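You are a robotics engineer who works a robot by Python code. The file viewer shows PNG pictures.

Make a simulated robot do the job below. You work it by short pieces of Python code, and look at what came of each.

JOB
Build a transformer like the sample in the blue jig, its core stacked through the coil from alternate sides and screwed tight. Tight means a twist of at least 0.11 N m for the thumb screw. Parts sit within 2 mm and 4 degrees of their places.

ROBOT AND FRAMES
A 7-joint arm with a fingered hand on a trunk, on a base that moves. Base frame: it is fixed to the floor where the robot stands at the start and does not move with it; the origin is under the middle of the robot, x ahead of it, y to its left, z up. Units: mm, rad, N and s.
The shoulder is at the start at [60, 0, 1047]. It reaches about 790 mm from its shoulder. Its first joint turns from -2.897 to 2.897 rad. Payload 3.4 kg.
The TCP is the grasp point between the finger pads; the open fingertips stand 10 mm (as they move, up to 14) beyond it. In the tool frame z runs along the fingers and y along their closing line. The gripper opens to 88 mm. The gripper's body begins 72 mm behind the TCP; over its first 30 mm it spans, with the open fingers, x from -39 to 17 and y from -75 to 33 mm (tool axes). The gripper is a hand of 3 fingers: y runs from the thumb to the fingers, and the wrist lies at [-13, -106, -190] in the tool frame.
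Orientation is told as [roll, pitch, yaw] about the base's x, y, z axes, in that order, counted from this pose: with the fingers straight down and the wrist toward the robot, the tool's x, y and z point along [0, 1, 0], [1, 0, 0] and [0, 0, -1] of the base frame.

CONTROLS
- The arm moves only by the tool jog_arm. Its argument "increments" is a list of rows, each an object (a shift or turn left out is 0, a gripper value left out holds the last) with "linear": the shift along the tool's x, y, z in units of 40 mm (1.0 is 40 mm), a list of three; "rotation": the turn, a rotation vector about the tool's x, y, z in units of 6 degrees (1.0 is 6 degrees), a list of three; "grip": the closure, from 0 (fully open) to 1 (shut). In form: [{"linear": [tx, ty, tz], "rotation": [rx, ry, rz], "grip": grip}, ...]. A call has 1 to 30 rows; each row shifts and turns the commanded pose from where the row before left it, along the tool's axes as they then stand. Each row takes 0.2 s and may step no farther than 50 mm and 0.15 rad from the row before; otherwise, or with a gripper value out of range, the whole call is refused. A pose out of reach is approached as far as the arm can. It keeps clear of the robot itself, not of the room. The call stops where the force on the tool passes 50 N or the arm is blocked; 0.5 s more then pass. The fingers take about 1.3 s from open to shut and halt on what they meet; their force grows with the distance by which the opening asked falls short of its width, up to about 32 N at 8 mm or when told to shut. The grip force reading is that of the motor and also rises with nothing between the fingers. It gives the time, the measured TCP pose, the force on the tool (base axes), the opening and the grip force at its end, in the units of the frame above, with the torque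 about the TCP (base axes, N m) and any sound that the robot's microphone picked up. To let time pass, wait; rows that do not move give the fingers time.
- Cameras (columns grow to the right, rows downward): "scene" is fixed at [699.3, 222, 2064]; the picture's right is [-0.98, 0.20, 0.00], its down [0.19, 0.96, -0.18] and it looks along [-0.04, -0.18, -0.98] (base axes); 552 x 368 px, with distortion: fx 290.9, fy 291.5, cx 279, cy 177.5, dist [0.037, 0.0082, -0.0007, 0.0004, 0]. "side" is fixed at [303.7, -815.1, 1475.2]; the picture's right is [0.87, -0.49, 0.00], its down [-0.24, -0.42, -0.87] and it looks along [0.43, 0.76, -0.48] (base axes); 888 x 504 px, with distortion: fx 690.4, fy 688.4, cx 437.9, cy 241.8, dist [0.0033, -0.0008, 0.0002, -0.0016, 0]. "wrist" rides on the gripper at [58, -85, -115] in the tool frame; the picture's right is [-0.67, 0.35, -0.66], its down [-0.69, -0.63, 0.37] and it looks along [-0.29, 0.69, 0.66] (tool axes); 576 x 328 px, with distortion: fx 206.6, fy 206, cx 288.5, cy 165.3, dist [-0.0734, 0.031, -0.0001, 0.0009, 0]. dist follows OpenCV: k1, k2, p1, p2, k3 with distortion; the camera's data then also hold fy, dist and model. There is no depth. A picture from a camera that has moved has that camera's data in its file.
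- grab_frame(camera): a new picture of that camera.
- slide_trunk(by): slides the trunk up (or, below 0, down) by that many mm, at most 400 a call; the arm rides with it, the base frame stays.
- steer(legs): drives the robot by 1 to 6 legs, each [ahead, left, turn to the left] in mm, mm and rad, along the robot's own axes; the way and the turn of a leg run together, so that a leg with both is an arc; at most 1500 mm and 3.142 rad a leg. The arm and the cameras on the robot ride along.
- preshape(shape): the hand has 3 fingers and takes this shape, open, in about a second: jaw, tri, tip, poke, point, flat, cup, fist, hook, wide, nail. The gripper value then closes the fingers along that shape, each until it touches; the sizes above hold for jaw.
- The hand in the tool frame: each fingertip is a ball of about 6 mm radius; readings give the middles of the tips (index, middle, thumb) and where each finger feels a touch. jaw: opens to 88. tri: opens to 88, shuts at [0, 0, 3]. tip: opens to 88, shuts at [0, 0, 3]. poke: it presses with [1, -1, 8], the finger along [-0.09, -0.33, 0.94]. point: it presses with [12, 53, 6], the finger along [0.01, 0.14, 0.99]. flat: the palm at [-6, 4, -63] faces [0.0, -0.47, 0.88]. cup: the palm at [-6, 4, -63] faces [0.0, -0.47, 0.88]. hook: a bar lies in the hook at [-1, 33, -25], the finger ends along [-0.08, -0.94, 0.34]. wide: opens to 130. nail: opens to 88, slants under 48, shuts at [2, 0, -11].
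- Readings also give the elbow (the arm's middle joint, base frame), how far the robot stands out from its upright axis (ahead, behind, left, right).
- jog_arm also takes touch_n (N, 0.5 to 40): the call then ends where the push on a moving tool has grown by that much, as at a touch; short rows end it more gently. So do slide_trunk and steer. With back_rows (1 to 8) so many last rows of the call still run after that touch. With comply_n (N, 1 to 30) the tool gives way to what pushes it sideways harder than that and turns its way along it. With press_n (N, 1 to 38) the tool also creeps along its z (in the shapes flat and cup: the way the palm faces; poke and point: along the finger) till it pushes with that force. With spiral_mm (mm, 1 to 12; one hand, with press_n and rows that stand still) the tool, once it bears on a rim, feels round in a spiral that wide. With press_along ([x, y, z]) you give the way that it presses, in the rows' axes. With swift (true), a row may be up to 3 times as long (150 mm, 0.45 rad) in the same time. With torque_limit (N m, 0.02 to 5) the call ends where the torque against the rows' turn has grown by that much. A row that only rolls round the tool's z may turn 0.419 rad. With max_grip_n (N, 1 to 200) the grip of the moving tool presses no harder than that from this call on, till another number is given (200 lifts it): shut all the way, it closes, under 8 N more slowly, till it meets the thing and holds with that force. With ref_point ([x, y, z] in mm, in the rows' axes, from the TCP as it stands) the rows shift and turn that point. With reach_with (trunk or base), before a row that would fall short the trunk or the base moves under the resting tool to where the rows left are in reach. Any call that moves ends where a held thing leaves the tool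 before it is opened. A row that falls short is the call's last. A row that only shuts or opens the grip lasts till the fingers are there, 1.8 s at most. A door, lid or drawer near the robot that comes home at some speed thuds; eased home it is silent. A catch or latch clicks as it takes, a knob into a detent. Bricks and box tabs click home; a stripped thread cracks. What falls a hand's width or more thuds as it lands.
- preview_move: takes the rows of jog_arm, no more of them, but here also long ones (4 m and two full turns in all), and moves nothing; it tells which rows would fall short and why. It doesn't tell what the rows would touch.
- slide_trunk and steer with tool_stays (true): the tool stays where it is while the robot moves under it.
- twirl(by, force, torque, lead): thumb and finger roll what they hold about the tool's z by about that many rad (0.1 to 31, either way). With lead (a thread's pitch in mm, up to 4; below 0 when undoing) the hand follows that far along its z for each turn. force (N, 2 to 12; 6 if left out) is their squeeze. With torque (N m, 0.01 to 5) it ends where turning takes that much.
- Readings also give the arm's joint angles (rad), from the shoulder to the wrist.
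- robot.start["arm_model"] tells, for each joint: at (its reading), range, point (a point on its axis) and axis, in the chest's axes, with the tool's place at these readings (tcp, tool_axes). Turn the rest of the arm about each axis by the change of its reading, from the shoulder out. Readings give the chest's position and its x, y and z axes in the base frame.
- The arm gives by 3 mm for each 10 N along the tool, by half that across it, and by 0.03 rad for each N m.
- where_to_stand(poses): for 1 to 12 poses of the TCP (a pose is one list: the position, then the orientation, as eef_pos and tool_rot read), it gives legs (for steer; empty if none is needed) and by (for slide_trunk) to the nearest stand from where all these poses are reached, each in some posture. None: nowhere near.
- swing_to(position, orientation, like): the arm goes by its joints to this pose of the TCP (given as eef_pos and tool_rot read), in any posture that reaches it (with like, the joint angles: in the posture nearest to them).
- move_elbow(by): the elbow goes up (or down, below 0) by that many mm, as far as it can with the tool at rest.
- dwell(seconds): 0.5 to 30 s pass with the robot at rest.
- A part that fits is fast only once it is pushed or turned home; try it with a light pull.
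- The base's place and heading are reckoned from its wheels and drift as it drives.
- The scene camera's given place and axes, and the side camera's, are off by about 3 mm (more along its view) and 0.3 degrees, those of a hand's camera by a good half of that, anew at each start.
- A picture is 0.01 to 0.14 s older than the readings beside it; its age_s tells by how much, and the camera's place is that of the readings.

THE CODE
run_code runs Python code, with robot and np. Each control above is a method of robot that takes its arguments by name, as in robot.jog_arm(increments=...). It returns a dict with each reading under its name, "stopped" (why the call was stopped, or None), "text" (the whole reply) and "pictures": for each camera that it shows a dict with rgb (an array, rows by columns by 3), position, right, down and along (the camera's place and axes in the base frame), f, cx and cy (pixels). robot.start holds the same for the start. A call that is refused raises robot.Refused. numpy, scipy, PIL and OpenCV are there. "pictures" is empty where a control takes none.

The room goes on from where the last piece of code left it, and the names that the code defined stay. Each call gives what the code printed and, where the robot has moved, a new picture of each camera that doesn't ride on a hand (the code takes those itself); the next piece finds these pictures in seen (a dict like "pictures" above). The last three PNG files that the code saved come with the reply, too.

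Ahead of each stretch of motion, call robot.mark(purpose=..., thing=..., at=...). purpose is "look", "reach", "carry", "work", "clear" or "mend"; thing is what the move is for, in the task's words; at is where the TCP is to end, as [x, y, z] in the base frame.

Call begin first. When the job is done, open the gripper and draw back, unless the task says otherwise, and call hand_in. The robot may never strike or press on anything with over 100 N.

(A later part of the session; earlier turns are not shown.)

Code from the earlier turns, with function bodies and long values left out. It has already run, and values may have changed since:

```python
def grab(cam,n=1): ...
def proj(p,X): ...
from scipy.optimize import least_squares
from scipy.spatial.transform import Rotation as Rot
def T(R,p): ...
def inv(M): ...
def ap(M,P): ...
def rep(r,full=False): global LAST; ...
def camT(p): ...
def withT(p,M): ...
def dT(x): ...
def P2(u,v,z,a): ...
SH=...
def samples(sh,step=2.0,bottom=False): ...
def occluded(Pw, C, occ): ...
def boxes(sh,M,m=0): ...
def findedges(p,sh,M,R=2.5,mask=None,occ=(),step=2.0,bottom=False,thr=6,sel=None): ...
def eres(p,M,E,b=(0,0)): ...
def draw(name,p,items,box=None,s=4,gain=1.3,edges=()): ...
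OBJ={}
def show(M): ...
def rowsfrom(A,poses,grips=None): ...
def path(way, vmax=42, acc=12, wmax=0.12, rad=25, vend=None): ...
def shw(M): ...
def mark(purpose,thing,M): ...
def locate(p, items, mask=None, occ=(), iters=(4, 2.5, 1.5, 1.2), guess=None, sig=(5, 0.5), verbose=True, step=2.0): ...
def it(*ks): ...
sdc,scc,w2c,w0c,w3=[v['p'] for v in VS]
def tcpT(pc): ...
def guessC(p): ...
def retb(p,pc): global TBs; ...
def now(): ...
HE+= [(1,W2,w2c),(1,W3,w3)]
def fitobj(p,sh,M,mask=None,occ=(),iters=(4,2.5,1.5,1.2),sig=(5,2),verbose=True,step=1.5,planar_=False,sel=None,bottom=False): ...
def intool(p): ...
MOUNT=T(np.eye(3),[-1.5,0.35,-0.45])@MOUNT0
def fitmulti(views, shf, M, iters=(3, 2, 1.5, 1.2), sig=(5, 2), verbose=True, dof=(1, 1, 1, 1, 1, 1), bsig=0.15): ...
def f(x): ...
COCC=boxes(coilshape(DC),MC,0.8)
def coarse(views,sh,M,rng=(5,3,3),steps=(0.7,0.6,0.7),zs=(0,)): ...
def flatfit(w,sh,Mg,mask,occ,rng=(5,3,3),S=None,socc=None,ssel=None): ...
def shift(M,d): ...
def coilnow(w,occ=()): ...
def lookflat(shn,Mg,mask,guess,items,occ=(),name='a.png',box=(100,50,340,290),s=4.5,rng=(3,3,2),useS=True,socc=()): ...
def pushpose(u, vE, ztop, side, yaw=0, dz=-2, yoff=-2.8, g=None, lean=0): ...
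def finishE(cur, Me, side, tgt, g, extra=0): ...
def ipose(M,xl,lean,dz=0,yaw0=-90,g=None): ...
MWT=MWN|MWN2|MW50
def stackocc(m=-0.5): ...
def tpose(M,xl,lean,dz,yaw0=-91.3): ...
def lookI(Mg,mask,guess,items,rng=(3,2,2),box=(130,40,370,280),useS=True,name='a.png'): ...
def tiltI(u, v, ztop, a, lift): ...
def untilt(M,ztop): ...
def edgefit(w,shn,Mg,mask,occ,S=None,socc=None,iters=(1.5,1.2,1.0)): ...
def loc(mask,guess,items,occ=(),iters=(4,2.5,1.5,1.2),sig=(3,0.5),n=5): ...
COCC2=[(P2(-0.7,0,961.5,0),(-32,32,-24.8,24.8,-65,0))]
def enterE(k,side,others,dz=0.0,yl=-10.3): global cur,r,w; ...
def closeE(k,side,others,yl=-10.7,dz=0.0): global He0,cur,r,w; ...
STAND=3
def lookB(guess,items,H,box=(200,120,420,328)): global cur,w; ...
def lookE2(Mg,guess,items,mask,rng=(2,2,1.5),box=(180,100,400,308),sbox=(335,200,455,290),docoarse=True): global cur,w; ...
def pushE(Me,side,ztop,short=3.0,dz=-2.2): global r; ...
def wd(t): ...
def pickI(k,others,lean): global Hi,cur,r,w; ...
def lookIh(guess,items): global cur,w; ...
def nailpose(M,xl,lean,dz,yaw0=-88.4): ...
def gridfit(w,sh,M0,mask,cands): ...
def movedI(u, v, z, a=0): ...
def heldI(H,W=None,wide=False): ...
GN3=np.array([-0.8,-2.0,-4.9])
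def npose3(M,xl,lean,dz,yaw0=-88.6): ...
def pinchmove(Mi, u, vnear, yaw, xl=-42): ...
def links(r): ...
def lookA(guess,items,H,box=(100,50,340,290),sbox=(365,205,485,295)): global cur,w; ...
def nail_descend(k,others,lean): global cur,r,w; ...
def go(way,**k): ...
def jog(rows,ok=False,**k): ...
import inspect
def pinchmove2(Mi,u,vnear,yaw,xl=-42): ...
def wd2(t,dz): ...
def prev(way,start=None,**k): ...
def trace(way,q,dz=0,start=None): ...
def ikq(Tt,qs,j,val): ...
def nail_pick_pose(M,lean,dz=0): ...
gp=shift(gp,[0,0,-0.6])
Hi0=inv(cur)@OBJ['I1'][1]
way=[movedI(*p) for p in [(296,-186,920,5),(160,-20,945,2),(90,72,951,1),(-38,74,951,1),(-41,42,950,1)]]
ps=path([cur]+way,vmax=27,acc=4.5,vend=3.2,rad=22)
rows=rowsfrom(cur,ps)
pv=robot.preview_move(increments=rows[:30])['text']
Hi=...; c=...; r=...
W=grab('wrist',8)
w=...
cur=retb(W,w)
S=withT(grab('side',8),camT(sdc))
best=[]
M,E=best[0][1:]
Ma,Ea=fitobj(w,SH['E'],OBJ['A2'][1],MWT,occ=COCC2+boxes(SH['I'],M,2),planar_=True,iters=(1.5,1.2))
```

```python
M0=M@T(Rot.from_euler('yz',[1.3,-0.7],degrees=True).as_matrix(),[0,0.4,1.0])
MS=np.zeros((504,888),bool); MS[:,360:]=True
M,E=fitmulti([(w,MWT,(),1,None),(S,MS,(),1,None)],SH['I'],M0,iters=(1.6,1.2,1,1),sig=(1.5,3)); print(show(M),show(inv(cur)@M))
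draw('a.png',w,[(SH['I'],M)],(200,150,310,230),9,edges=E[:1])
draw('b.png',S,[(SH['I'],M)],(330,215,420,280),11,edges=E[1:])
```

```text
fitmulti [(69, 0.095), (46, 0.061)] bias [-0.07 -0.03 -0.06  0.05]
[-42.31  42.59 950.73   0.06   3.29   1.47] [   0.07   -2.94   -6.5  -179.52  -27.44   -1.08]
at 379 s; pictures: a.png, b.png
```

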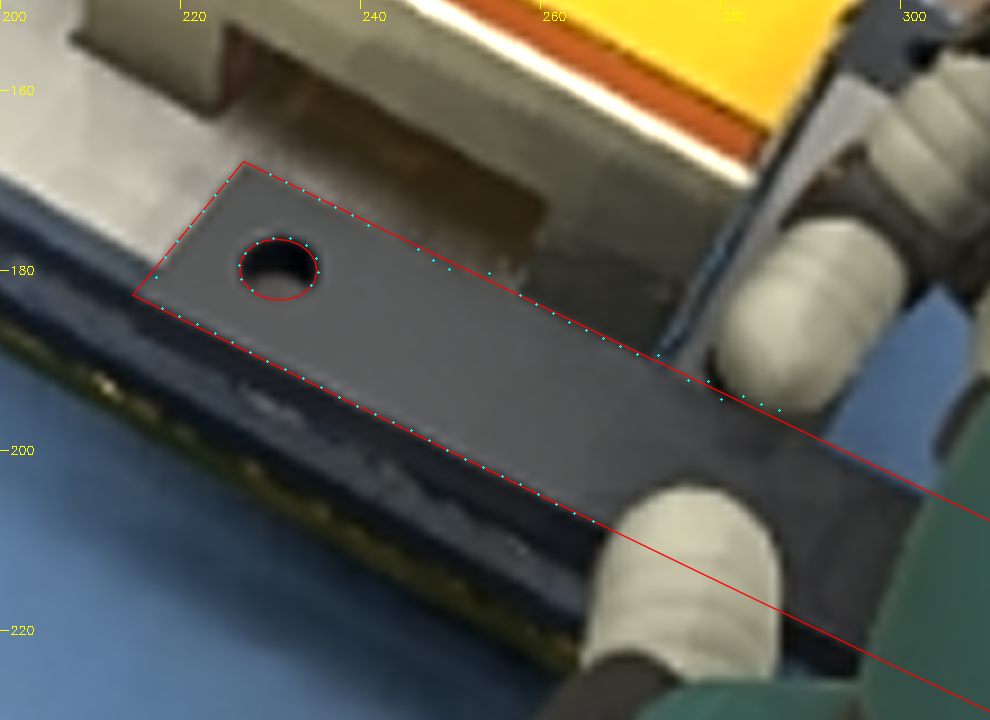

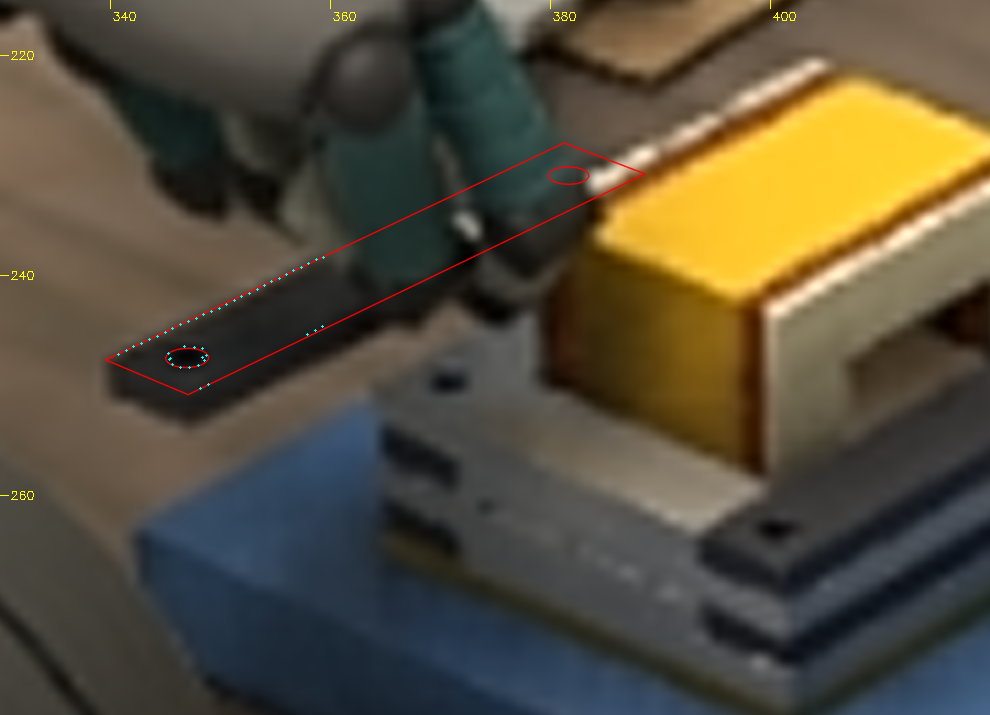

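```python
Hi=inv(cur)@M; MIc=M; CIc=cur
way=[movedI(-40.8,33.7,945.5,0.9),movedI(-40.6,33.6,940.6,0.9)]
r=go(way,start=cur,vmax=4,acc=1.5,rad=2,extra=[{}]); cur=way[-1]
W=grab('wrist',8); S=withT(grab('side',8),camT(sdc))
w,Es=locate(W,it('J','A2','I2'),MWT,occ=COCC2+stackocc()+boxes(SH['I'],cur@Hi,2),guess=guessC(W),sig=(2,0.15),iters=(3,2,1.5,1.2)); c=tcpT(w); print('tcp',shw(c),'cmd',shw(cur))
Mg=P2(*ap(c@Hi,[0,0,0])[:2],940.0,show(c@Hi)[5])
Mg=coarse([(w,MWT,())],SH['I'],Mg,(2,2,3))
M,E=fitmulti([(w,MWT,(),1,None),(S,MS,(),1,None)],SH['I'],Mg,iters=(1.6,1.2,1,1),sig=(1.5,3)); print(show(M),show(inv(c)@M))
draw('a.png',w,it('J','A2','I2')+[(SH['I'],M)],(150,110,360,280),5.5,edges=Es+E[:1])
draw('b.png',S,[(SH['I'],M)],(330,215,420,280),11,edges=E[1:])
```

```text
t 381.1 pos [677.5, 72.1, 933.9] rot [0.418, 0.001, -1.193] F [0.4, -0.2, -0.5] M [-0.01, -0.02, 0.03] w 9.4 gf 6.2 stop None
   touch [[0.3, 5.3, -4.5], None, [-0.8, -11.2, -4.4]]
   joints allow a turn about the tool's z of [1.92, 0.0]
  now [-37.76  32.81 934.74  23.96   0.02 -90.02] err [0.25 2.15 0.09] q [ 1.21 -0.57  2.    2.07 -0.23  1.07  2.64] tips [[3.0, 8.8, -10.3], [-7.1, -1.5, -49.7], [3.0, -15.4, -11.3]]
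locate n 150 mad 0.069 bias [-0.07  0.  ] dpos [ 0.06 -1.94  0.5 ] drot [0.28 0.26 0.  ]
tcp [-38.28  31.5  934.85  23.69   0.3  -90.02] cmd [-38.01  30.66 934.64  24.15   0.02 -90.06]
fitmulti [(74, 0.077), (28, 0.31)] bias [-0.13 -0.02  0.39 -0.02]
[-40.77  34.22 940.27   1.47  -1.36  -2.55] [  -0.1    -2.75   -5.95 -179.93  -22.3     2.73]
at 381 s; pictures: scene, side, a.png, b.png
```

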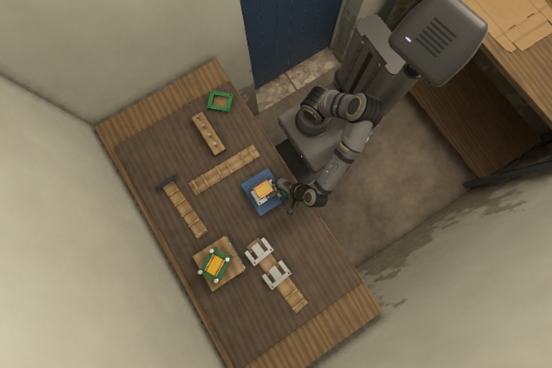

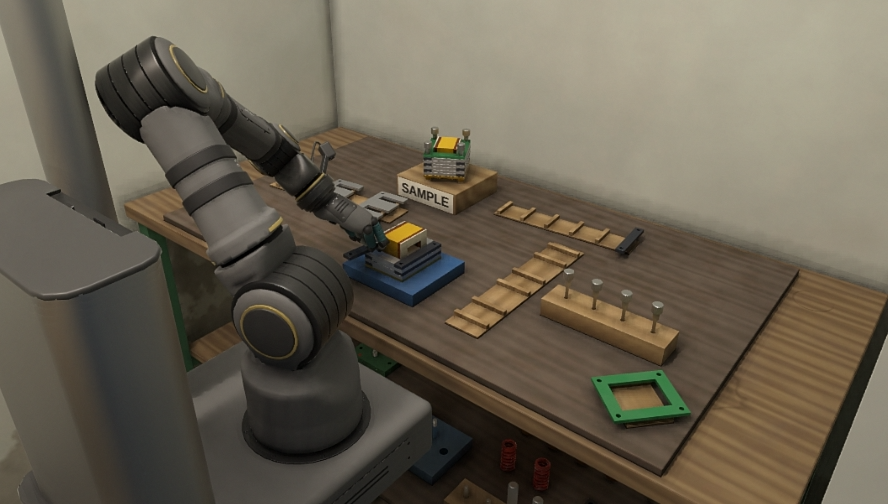

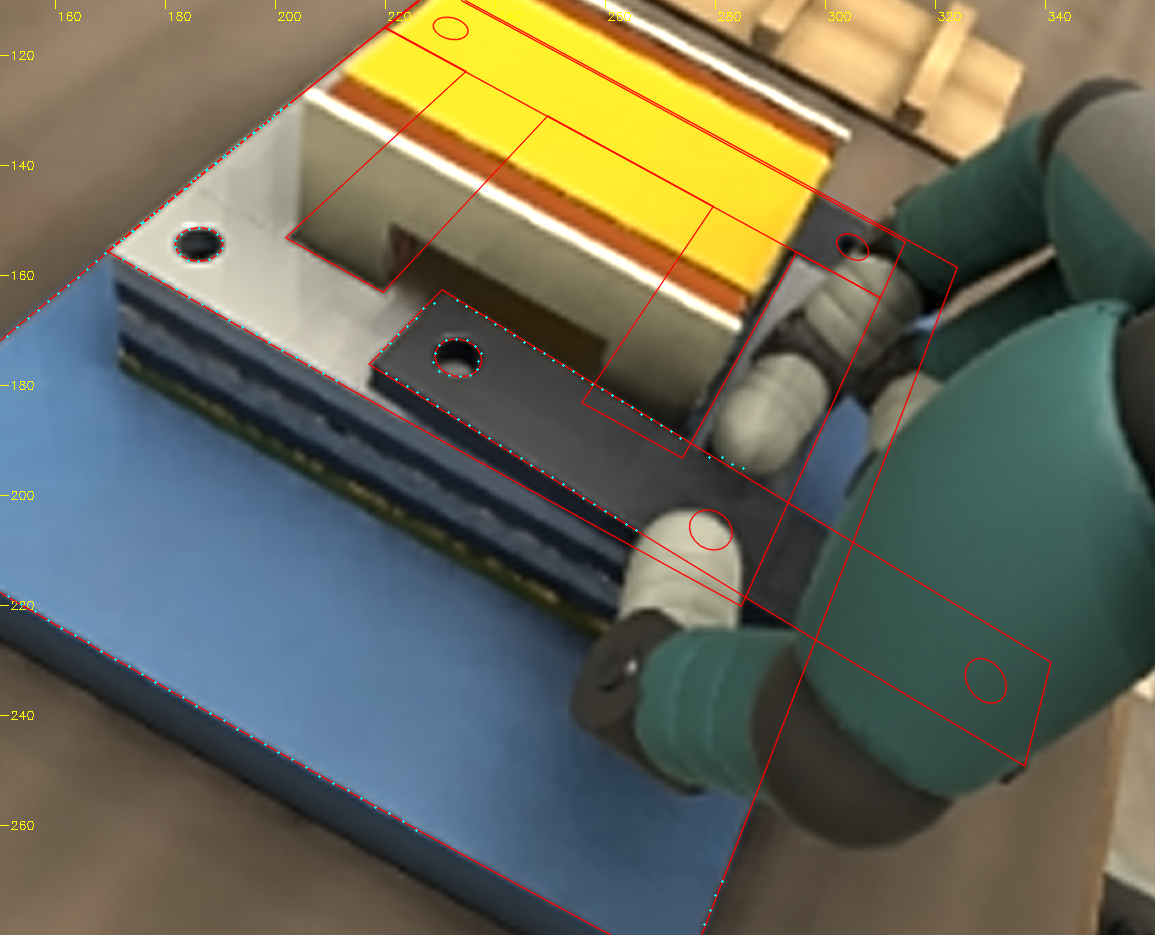

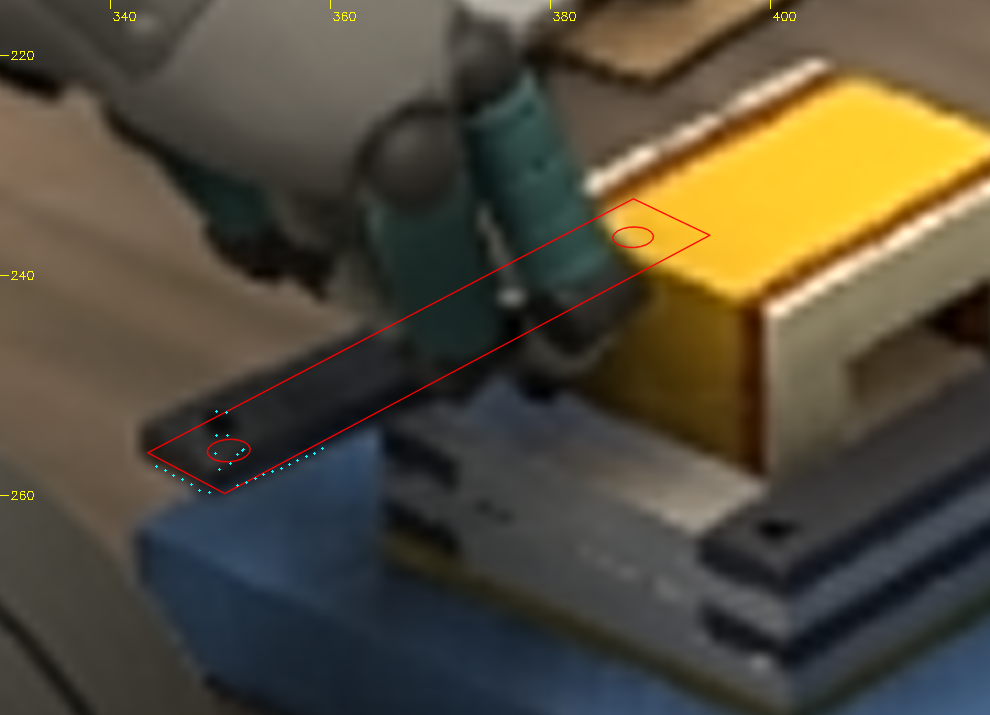

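```python
cur=retb(W,w); HE.append((STAND,W,w))
M0=P2(-40.7,34.6,941.2,-3.3)@T(Rot.from_euler('y',1.6,degrees=True).as_matrix(),[0,0,0])
M,E=fitmulti([(w,MWT,(),1,None),(S,MS,(),1,None)],SH['I'],M0,iters=(1.4,1.2,1,1),sig=(1.5,3)); print(show(M),show(inv(cur)@M))
draw('a.png',w,[(SH['I'],M)],(200,150,310,230),9,edges=E[:1])
draw('b.png',S,[(SH['I'],M)],(330,215,420,280),11,edges=E[1:])
```

```text
fitmulti [(75, 0.068), (48, 0.121)] bias [-0.05 -0.08 -0.02  0.11]
[-40.18  34.71 941.13   1.83   1.9   -4.62] [  0.78  -3.24  -6.5  179.48 -25.49   5.11]
at 381 s; pictures: a.png, b.png
```

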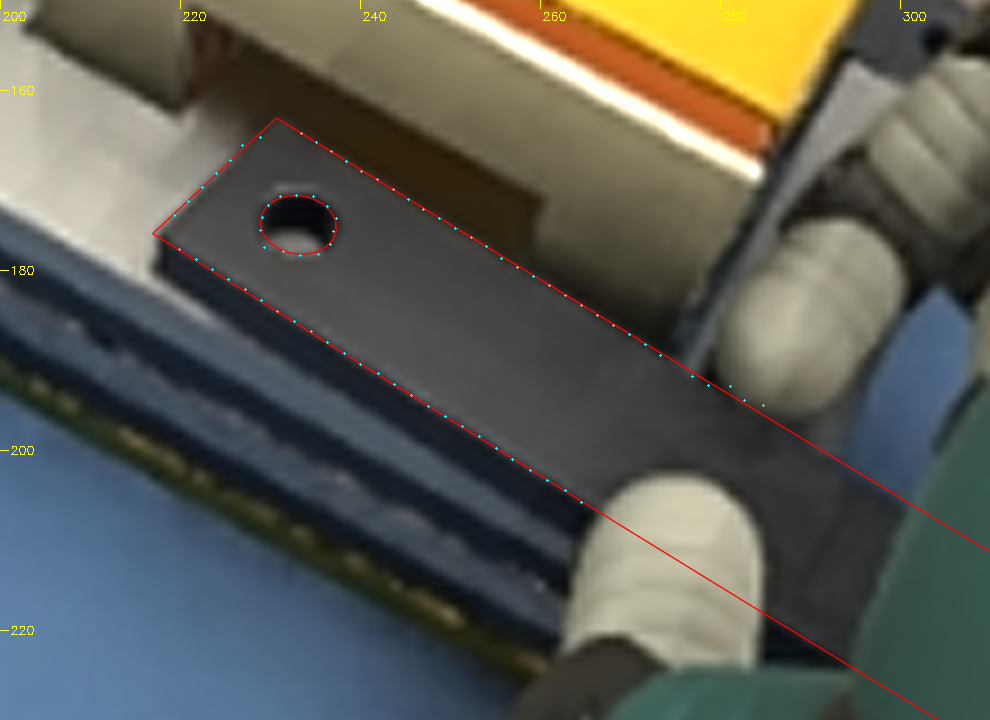

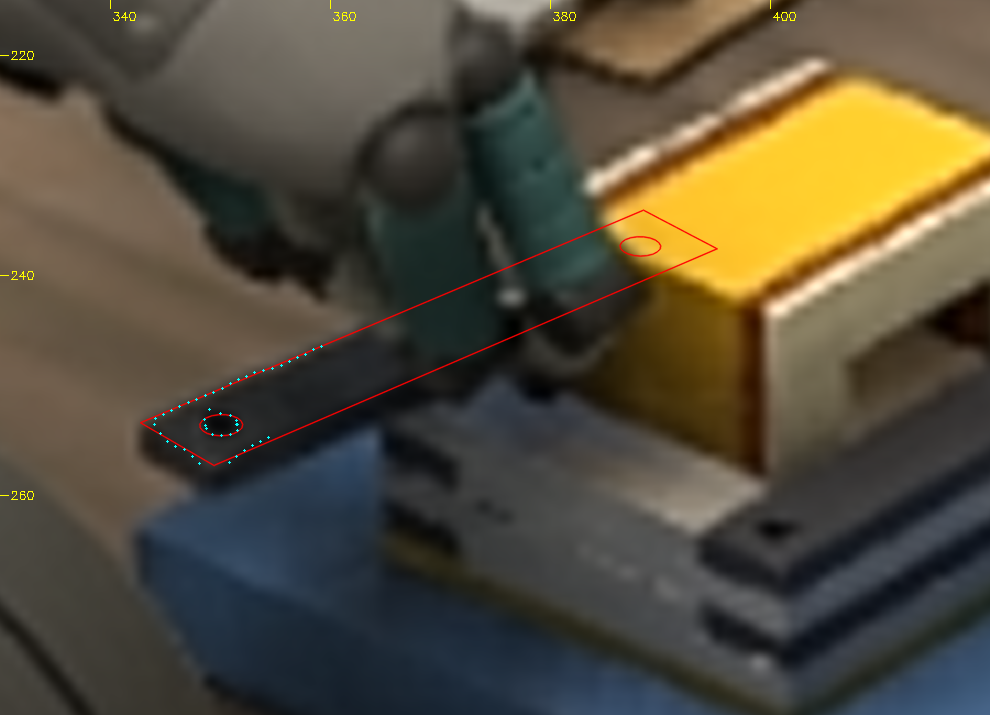

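```python
Hi=inv(cur)@M; MIc=M; CIc=cur
t=movedI(-40.4,33.9,940.2,1.2)
r=go([t],start=cur,vmax=2,acc=1,wmax=0.03,extra=[{}]); cur=t
W=grab('wrist',8); S=withT(grab('side',8),camT(sdc))
w,Es=locate(W,it('J','A2','I2'),MWT,occ=COCC2+stackocc()+boxes(SH['I'],cur@Hi,2),guess=guessC(W),sig=(2,0.15),iters=(3,2,1.5,1.2)); c=tcpT(w); print('tcp',shw(c),'cmd',shw(cur))
Mg=P2(*ap(c@Hi,[0,0,0])[:2],940.0,0)
Mg=coarse([(w,MWT,())],SH['I'],Mg,(2,2,5))
M,E=fitmulti([(w,MWT,(),1,None)],SH['I'],Mg,iters=(1.6,1.2,1,1),dof=(1,1,0,0,0,1)); print(show(M),show(inv(c)@M))
draw('a.png',w,it('J','A2','I2')+[(SH['I'],M)],(150,110,360,280),5.5,edges=Es+E[:1])
draw('b.png',S,[(SH['I'],M)],(330,215,420,280),11)
```

```text
t 382.6 pos [678.0, 72.0, 933.1] rot [0.419, -0.004, -1.09] F [-0.7, -0.3, -0.1] M [-0.01, -0.05, -0.01] w 9.3 gf 6.0 stop None
   touch [[-1.8, 4.9, -5.5], None, [-1.2, -10.9, -5.8]]
   joints allow a turn about the tool's z of [1.92, 0.0]
  now [-38.85  30.44 933.59  23.97  -0.07 -84.06] err [-0.66 -0.47 -0.34] q [ 1.15 -0.54  1.96  2.14 -0.29  0.99  2.62] tips [[3.0, 8.8, -10.3], [-7.1, -1.5, -49.7], [3.0, -15.4, -11.3]]
locate n 126 mad 0.047 bias [-0.04  0.02] dpos [ 0.66 -0.71  0.2 ] drot [ 0.01  0.01 -0.02]
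tcp [-38.24  29.76 933.77  23.97  -0.06 -84.08] cmd [-38.19  30.9  933.92  23.69   0.3  -84.2 ]
fitmulti [(76, 0.069)] bias [-0.08 -0.05]
[-40.98  32.85 940.     0.     0.     4.08] [  0.33  -3.35  -6.68 179.24 -23.96   2.01]
at 383 s; pictures: scene, side, a.png, b.png
```

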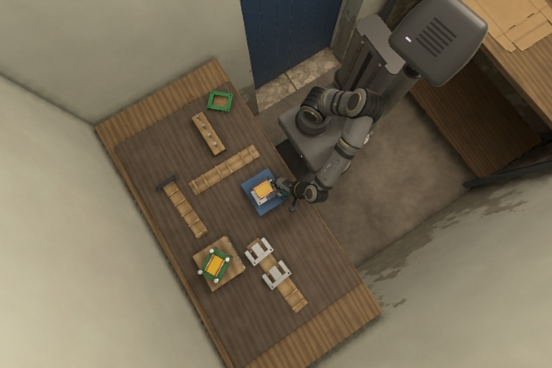

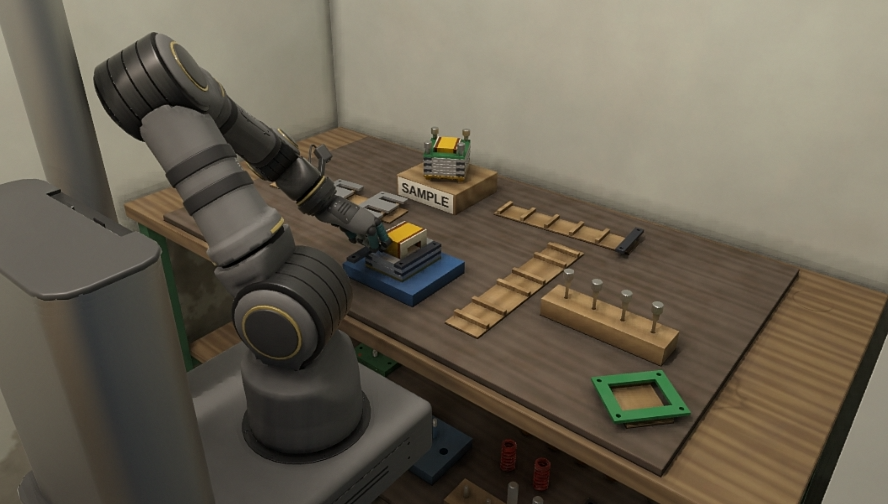

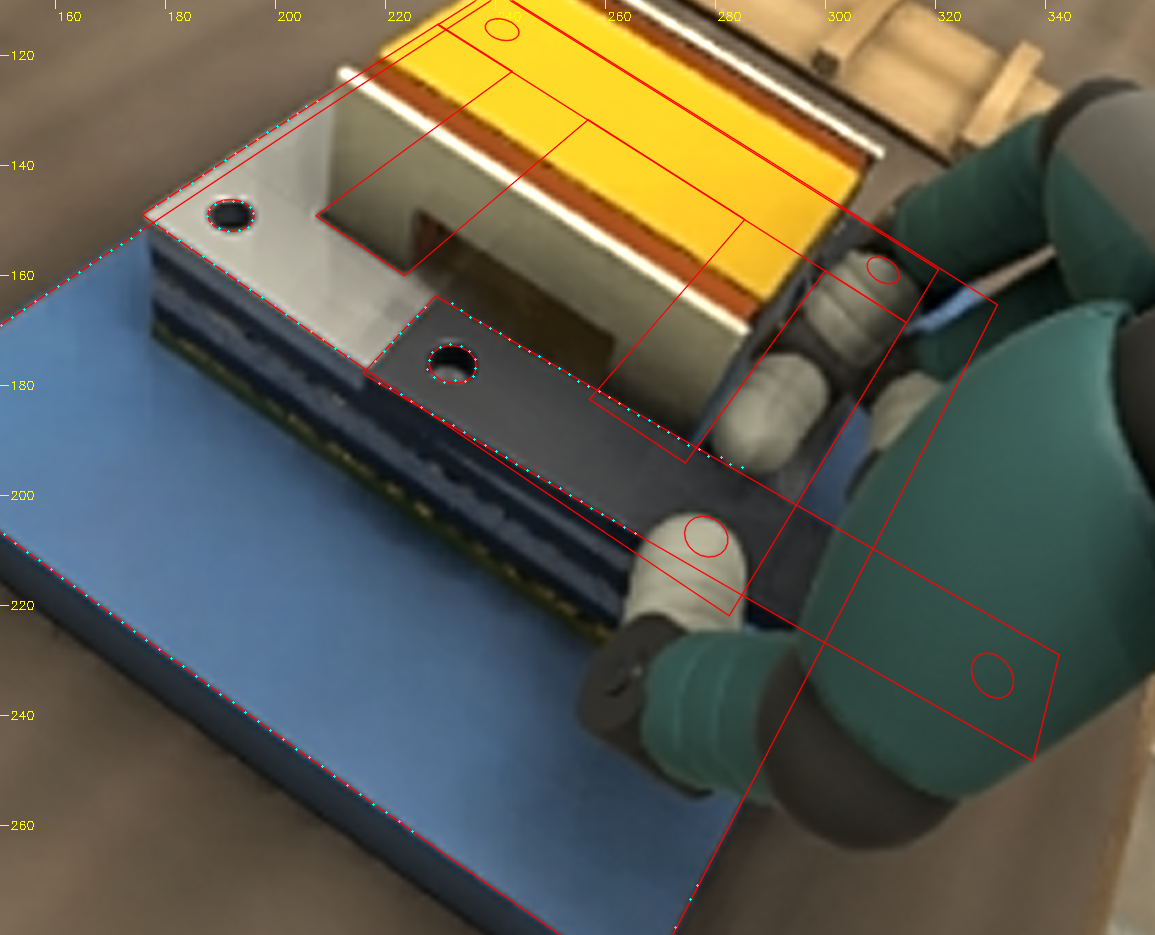

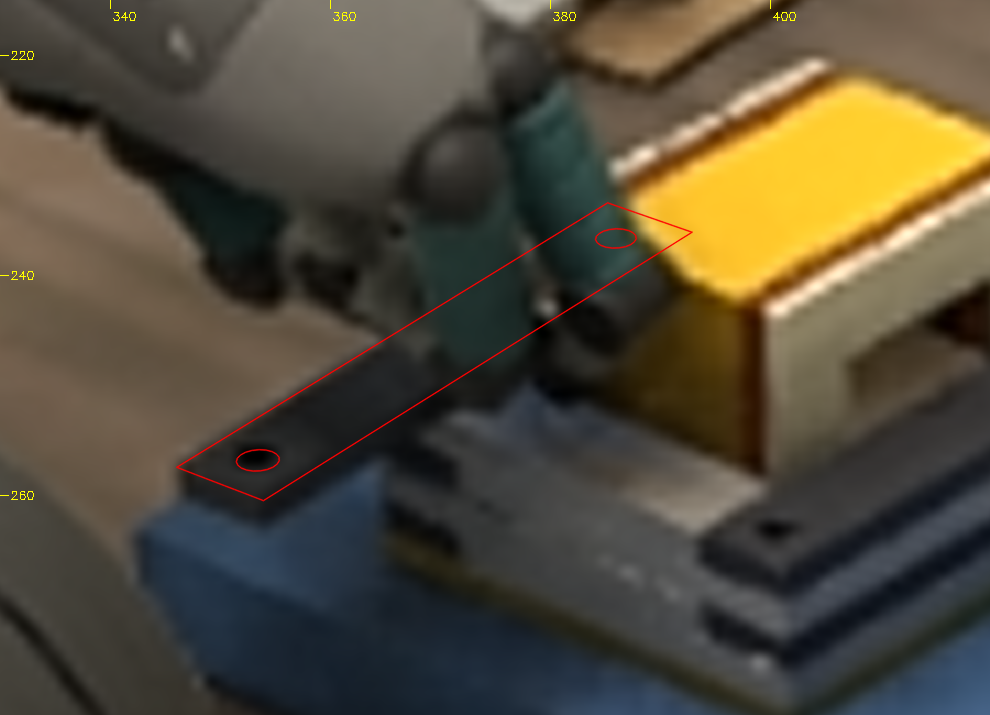

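```python
cur=retb(W,w); HE.append((STAND,W,w)); Mg=P2(-41.0,32.8,939.7,4.1)
t=npose3(Mg,-42,13,-1.0,yaw0=-89.5); mark('reach','I plate',t)
ps=path([cur,shift(cur,[-3,0,0.6]),t],vmax=14,acc=4,rad=3)
rows=[{'grip':1-26/88},{}]+rowsfrom(cur,ps)+[{}]
r=jog(rows,ok=True); 
if r['stopped']: print(r['text'])
else:
    cur,Mi,w=lookI(Mg,MWT,t,('J','A2','I2'),useS=False); print('tips',ap(inv(Mi)@cur,np.array(r['fingertips'])),'GN3',ap(inv(Mi)@cur,GN3),'near',ap(Mi,[-42,0,0]),'far',ap(Mi,[42,0,0]))
```

```text
t 385.8 pos [639.3, 54.2, 934.1] rot [0.228, 0.001, -1.114] F [-0.3, -0.3, 0.1] M [0.0, 0.01, 0.01] w 25.3 gf 0.0 stop None
   joints allow a turn about the tool's z of [1.92, -1.047]
locate n 270 mad 0.063 bias [-0.05  0.08] dpos [ 1.45 -0.31  1.38] drot [0.26 0.18 0.03]
tcp [-79.75  28.21 935.16  12.84   0.28 -85.37]
fitmulti [(130, 0.055)] bias [-0.12  0.03]
flat [-40.8   32.38 939.7    0.     0.     4.45] | 6dof [-40.74  32.32 939.59   0.58   0.15   4.35]
tips [[-39.62 -20.38   4.88]
 [-55.28   1.04  33.33]
 [-40.73  18.31   6.69]] GN3 [-41.03   0.84   0.06] near [-82.68  29.12 939.7 ] far [  1.07  35.64 939.7 ]
at 386 s; pictures: scene, side, a.png
```

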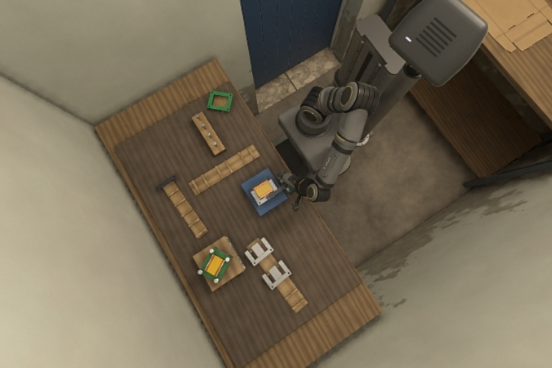

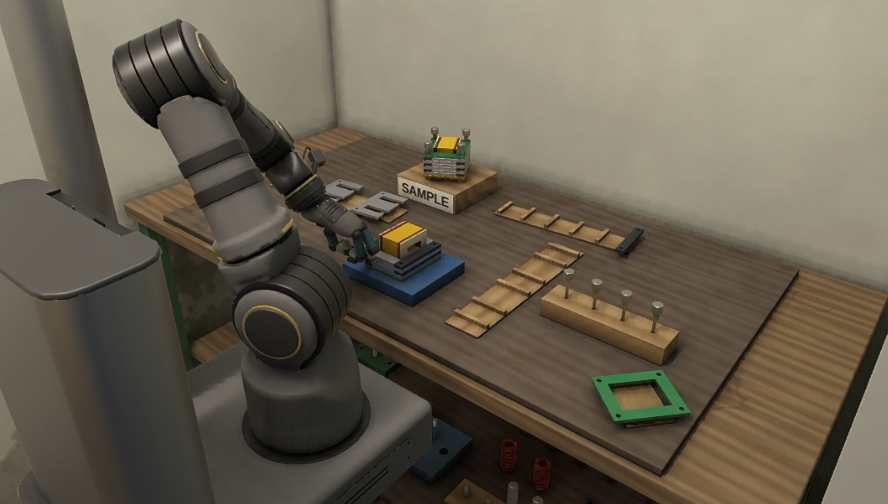

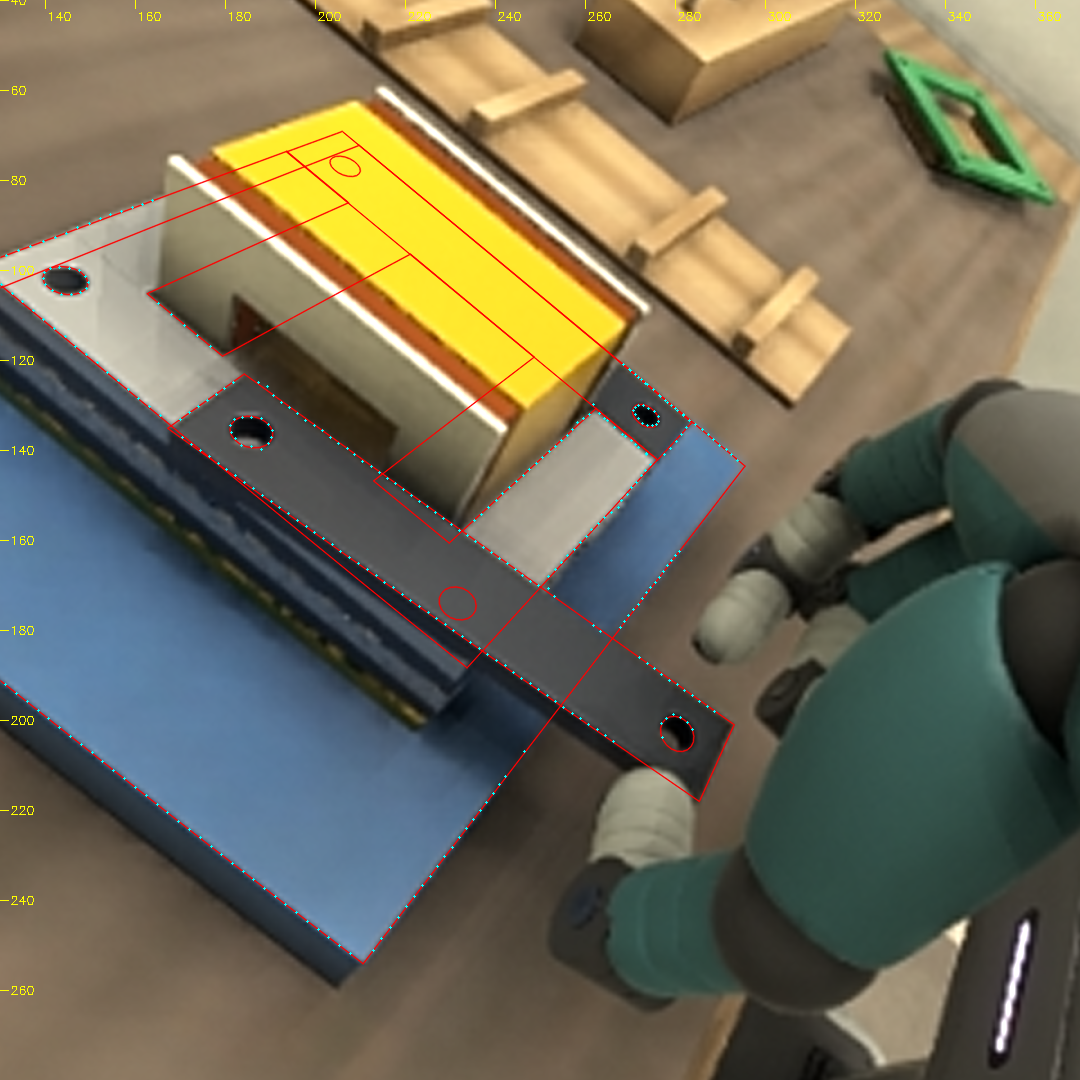

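```python
mark('work','I plate',pinchmove(Mi,-0.45,32.1,0))
t=shift(cur,[-0.3,0,-0.9])
r=jog(rowsfrom(cur,[t])+[{'grip':1},{},{}],max_grip_n=4.5)
cur,Mi,w=lookI(Mi@P2(0,0.3,0,-1.8),MWT,t,('J','A2','I2'),useS=False,rng=(2,2,3)); print('GN3',ap(inv(Mi)@cur,GN3),'near',ap(Mi,[-42,0,0]),'far',ap(Mi,[42,0,0]))
t=pinchmove(Mi,-7.5,32.4,1.0); Mg=t@inv(cur)@Mi; print(shw(t)-shw(cur))
r=go([t],start=cur,vmax=8,acc=2,extra=[{}])
cur,Mi,w=lookI(Mg,MWT,t,('J','A2','I2'),useS=False,box=(150,90,360,280)); print('near',ap(Mi,[-42,0,0]),'far',ap(Mi,[42,0,0]),'GN3',ap(inv(Mi)@cur,GN3))
```

```text
t 387.4 pos [639.1, 54.1, 932.8] rot [0.228, 0.0, -1.114] F [0.5, -0.2, 0.1] M [0.0, -0.02, -0.03] w 9.1 gf 4.7 stop None
   mean force [0.06, 0.14, 0.5]
   touch [[-0.4, 5.0, -5.7], None, [-0.9, -11.1, -4.6]]
   joints allow a turn about the tool's z of [1.92, -1.047]
locate n 272 mad 0.059 bias [-0.05  0.11] dpos [-0.63 -0.47 -0.36] drot [ 0.04  0.01 -0.01]
tcp [-80.72  27.84 933.84  12.83   0.32 -85.38]
fitmulti [(128, 0.04)] bias [-0.13  0.03]
flat [-40.13  32.82 939.7    0.     0.     2.36] | 6dof [-40.58  33.09 940.12   0.33  -0.63   2.81]
GN3 [-42.7   -1.41  -1.25] near [-82.1  31.1 939.7] far [  1.83  34.55 939.7 ]
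[32.52  1.27  0.    0.    0.   -1.36]
t 389.4 pos [668.0, 67.3, 933.3] rot [0.225, -0.002, -1.134] F [-0.2, -0.3, 0.9] M [-0.03, 0.01, 0.03] w 8.6 gf 4.2 stop None
   touch [[-0.6, 5.1, -4.9], None, [-1.2, -11.2, -4.9]]
   joints allow a turn about the tool's z of [1.92, -1.222]
  now [-46.97  29.95 934.82  13.01   0.1  -86.38] err [1.23 0.83 0.98] q [ 1.29 -0.52  2.04  2.04 -0.18  1.14  2.42] tips [[3.9, 8.8, -10.1], [-7.0, -3.3, -47.6], [1.8, -15.1, -10.6]]
locate n 133 mad 0.111 bias [-0.01  0.  ] dpos [-2.9   2.93 -4.19] drot [-1.38 -1.33  0.61]
tcp [-47.26  28.8  931.22  14.07  -1.14 -86.14]
fitmulti [(52, 0.285)] bias [-0.08  0.17]
flat [ -5.57  35.84 939.7   -0.     0.     1.67] | 6dof [ -6.82  36.76 940.29   1.61  -1.52   3.93]
near [-47.56  34.61 939.7 ] far [ 36.41  37.07 939.7 ] GN3 [-43.93  -3.81  -3.97]
at 389 s; pictures: scene, side, a.png
```

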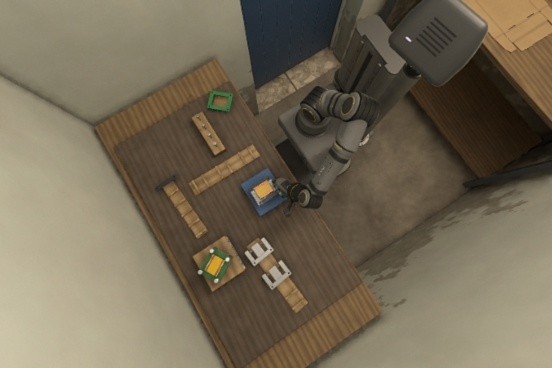

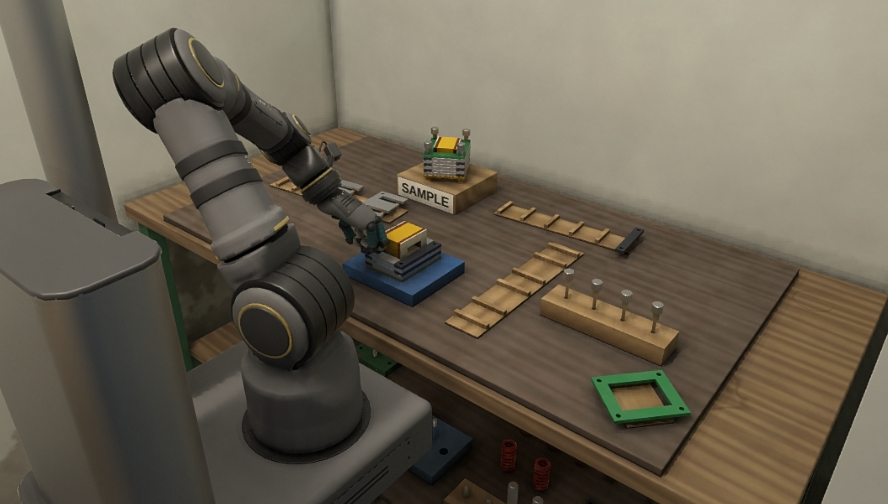

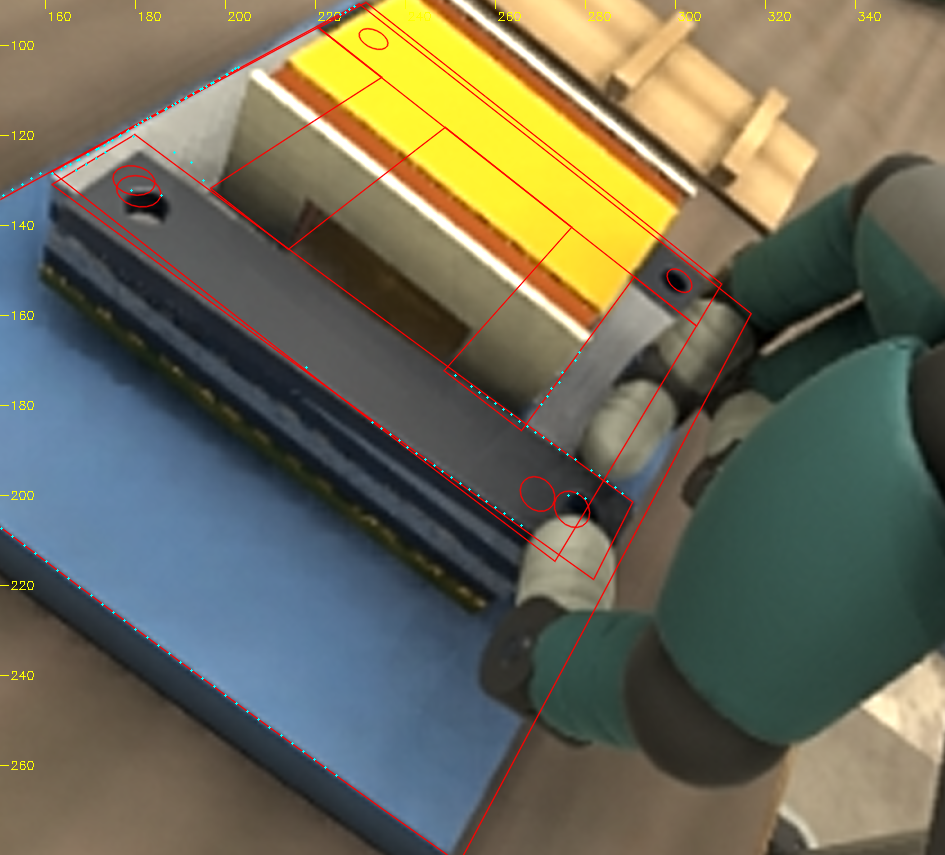

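```python
HE.pop(); retb(HE[-1][1],HE[-1][2])
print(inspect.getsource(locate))
def lookI2(Mg,mask,items,rng=(3,2.5,3),box=(150,90,360,280),rs=0.15,iters=(2,1.5,1.2,1.0),name='a.png',d=(0,0,0)):
    W=grab('wrist',8); sh=SH['I']; g=shift(guessC(W),d); print('guess',shw(g@inv(MOUNT)))
    w,Es=locate(W,it(*items),mask,occ=COCC+boxes(sh,Mg,2.5)+stackocc(),guess=g,sig=(2,rs),iters=iters); c=retb(W,w); HE.append((STAND,W,w)); print('tcp',shw(c))
    M,E=flatfit(w,sh,Mg,mask,COCC,rng)
    draw(name,w,[(sh,M)]+it(*items),box,5,gain=1.3,edges=Es+E[:1])
    print('near',ap(M,[-42,0,0]),'far',ap(M,[42,0,0]),'GN3',ap(inv(M)@c,GN3))
    return c,M,w
cur,Mi,w=lookI2(P2(-6.5,34.3,939.7,2.0),MWT,('J','A2','I2'),box=(130,90,360,300))
```

```text
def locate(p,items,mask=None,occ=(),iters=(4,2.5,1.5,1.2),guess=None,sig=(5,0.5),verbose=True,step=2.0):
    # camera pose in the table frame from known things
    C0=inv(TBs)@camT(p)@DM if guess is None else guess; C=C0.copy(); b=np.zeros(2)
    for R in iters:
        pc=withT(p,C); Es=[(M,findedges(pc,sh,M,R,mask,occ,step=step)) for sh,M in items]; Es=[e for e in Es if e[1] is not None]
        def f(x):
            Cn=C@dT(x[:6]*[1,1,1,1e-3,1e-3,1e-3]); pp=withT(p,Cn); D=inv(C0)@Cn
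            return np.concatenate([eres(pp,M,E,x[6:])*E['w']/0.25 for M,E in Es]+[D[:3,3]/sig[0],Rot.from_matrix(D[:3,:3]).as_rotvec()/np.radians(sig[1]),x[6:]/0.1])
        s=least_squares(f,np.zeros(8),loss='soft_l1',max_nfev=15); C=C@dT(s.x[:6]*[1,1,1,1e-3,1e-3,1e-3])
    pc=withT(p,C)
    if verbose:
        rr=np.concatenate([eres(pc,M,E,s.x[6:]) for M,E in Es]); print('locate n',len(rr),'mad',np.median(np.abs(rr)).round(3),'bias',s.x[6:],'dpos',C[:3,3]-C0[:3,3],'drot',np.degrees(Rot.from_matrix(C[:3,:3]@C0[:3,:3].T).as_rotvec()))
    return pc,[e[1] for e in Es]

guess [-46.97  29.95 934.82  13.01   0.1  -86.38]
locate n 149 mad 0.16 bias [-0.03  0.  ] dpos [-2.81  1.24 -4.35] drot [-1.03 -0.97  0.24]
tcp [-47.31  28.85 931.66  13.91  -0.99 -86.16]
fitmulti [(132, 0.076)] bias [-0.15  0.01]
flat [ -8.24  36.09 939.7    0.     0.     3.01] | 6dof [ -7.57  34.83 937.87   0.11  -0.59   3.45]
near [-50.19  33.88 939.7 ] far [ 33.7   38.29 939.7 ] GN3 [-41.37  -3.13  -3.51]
at 389 s; pictures: a.png
```

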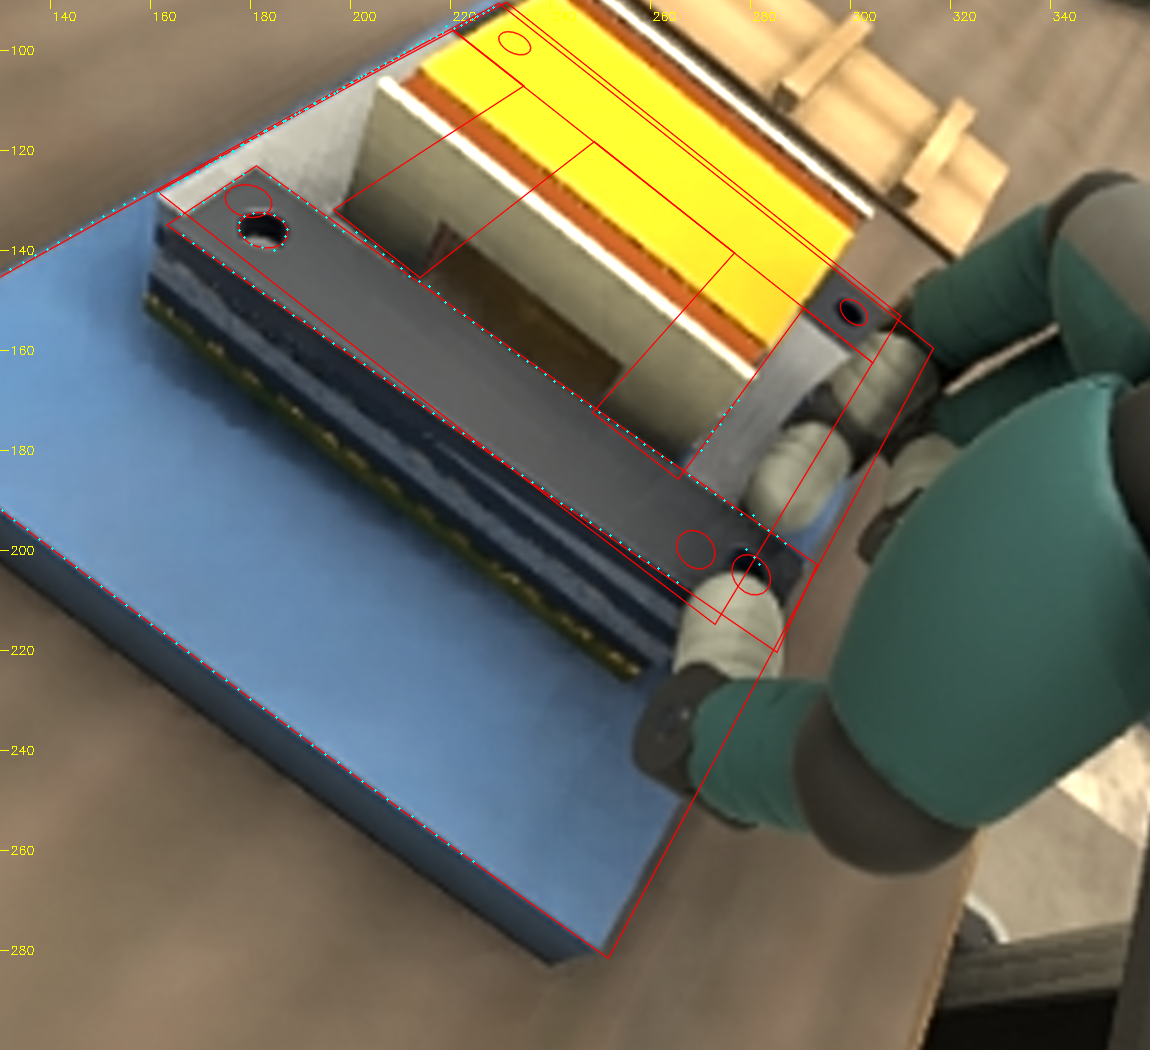

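```python
HE.pop(); retb(HE[-1][1],HE[-1][2])
print({k:(v.keys()) for k,v in SH.items()}); print(SH['J'],SH['G'],SH['Y'])
```

```text
{'E': dict_keys(['loops', 'holes', 't', 'boxes']), 'I': dict_keys(['loops', 'holes', 't', 'boxes']), 'G': dict_keys(['loops', 'holes', 't', 'boxes']), 'Y': dict_keys(['loops', 'holes', 't', 'boxes']), 'J': dict_keys(['loops', 'holes', 't', 'boxes'])}
{'loops': [array([[-65., -75.],
       [ 65., -75.],
       [ 65.,  75.],
       [-65.,  75.]])], 'holes': [], 't': 22, 'boxes': [(-65, 65, -75, 75)]} {'loops': [array([[-48., -40.],
       [ 48., -40.],
       [ 48.,  40.],
       [-48.,  40.]]), array([[-32.,  24.],
       [ 32.,  24.],
       [ 32., -24.],
       [-32., -24.]])], 'holes': [(-40, -32, 3), (40, -32, 3), (40, 32, 3), (-40, 32, 3)], 't': 5, 'boxes': [(-48, 48, -40, -24), (-48, 48, 24, 40), (-48, -32, -24, 24), (32, 48, -24, 24)]} {'loops': [array([[-48., -40.],
       [ 48., -40.],
       [ 48.,  40.],
       [-48.,  40.]]), array([[-32.,  24.],
       [ 32.,  24.],
       [ 32., -24.],
       [-32., -24.]])], 'holes': [(-40, -32, 3.0), (40, -32, 3.0), (40, 32, 3.0), (-40, 32, 3.0)], 't': 5, 'boxes': [(-48, 48, -40, -24), (-48, 48, 24, 40), (-48, -32, -24, 24), (32, 48, -24, 24)]}
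at 389 s; pictures: none, as the robot has not moved
```

```python
from scipy.spatial import cKDTree
def subE(E,k): return {a:b[k] for a,b in E.items()}
def rob(r): return np.sign(r)*np.sqrt(np.log1p(r*r))
def locate2(p,items,mask=None,occ=(),iters=(2.5,1.5,1.2,1.0),guess=None,sig=(2,0.15),verbose=True,step=2.0,extra=(),amb=3.5,maxn=110):
    C0=guess; C=C0.copy()
    for R in iters:
        pc=withT(p,C); allp=[]
        for sh,M in list(items)+list(extra):
            P,N,K,ID=samples(sh,1.0); Pw=ap(M,P); Nw=N@M[:3,:3].T
            ok=(K==0)&(((Pw-C[:3,3])@pc['along'])>0.3*np.linalg.norm(Pw-C[:3,3],axis=1))
            if len(occ) and len(allp)<len(items): ok&=~occluded(Pw+Nw*0.2+[0,0,3.0],pc['position'],occ)|~occluded(Pw+Nw*0.2,pc['position'],occ)
            allp.append((proj(pc,Pw[ok]),Pw[ok]) if ok.any() else None)
        Es=[]
        for i,(sh,M) in enumerate(items):
            E=findedges(pc,sh,M,R,mask,occ,step=step)
            if E is None: continue
            oth=[a for j,a in enumerate(allp) if j!=i and a is not None]
            if oth:
                A=np.vstack([a[0] for a in oth]); Q=np.vstack([a[1] for a in oth]); Pw=ap(M,E['P'])
                d,j=cKDTree(A).query(proj(pc,Pw)); keep=(d>amb)|(np.linalg.norm(Q[j]-Pw,axis=1)<2.0)|(E['K']==1)
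                if not keep.any(): continue
                E=subE(E,keep)
            if len(E['P'])>maxn: E['w']=E['w']*np.sqrt(maxn/len(E['P']))
            Es.append((M,E))
        def f(x):
            Cn=C@dT(x[:6]*[1,1,1,1e-3,1e-3,1e-3]); pp=withT(p,Cn); D=inv(C0)@Cn
            return np.concatenate([rob(eres(pp,M,E,x[6:])/0.3)*E['w'] for M,E in Es]+[D[:3,3]/sig[0]*2,Rot.from_matrix(D[:3,:3]).as_rotvec()/np.radians(sig[1])*2,x[6:]/0.05])
        s=least_squares(f,np.zeros(8),max_nfev=20); C=C@dT(s.x[:6]*[1,1,1,1e-3,1e-3,1e-3])
    pc=withT(p,C)
    if verbose:
        print('locate2',[(len(E['P']),round(float(np.median(np.abs(eres(pc,M,E,s.x[6:])))),2)) for M,E in Es],'bias',s.x[6:],'dpos',C[:3,3]-C0[:3,3],'drot',np.degrees(Rot.from_matrix(C[:3,:3]@C0[:3,:3].T).as_rotvec()))
    return pc,[e[1] for e in Es]
def lookI2(Mg,mask,items,rng=(3,2.5,3),box=(150,90,360,280),rs=0.15,iters=(2.5,1.5,1.2,1.0),name='a.png',d=(0,0,0),shn='I',keep=True):
    W=grab('wrist',8); sh=SH[shn]; g=shift(guessC(W),d); print('guess',shw(g@inv(MOUNT)))
    w,Es=locate2(W,it(*items),mask,occ=COCC+boxes(sh,Mg,2.0)+stackocc(),guess=g,sig=(2,rs),iters=iters); c=tcpT(w); print('tcp',shw(c))
    if keep: retb(W,w); HE.append((STAND,W,w))
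    M,E=flatfit(w,sh,Mg,mask,COCC,rng)
    draw(name,w,[(sh,M)]+it(*items),box,5,gain=1.3,edges=Es+E[:1])
    if shn=='I': print('near',ap(M,[-42,0,0]),'far',ap(M,[42,0,0]),'GN3',ap(inv(M)@c,GN3))
    return c,M,w
cur,Mi,w=lookI2(P2(-6.5,34.3,939.7,2.0),MWT,('J','A2','I2'),box=(130,90,360,300))
```

```text
guess [-46.97  29.95 934.82  13.01   0.1  -86.38]
locate2 [(77, 0.03), (3, 0.6)] bias [0. 0.] dpos [-0.61 -0.68 -0.62] drot [ 0.    0.01 -0.04]
tcp [-47.67  29.29 934.2   13.     0.1  -86.42]
fitmulti [(138, 0.069)] bias [-0.12  0.02]
flat [ -7.81  34.89 939.7    0.     0.     3.37] | 6dof [ -7.79  34.85 939.65   0.8    0.09   3.32]
near [-49.74  32.41 939.7 ] far [ 34.12  37.36 939.7 ] GN3 [-42.    -1.25  -0.91]
at 389 s; pictures: a.png
```

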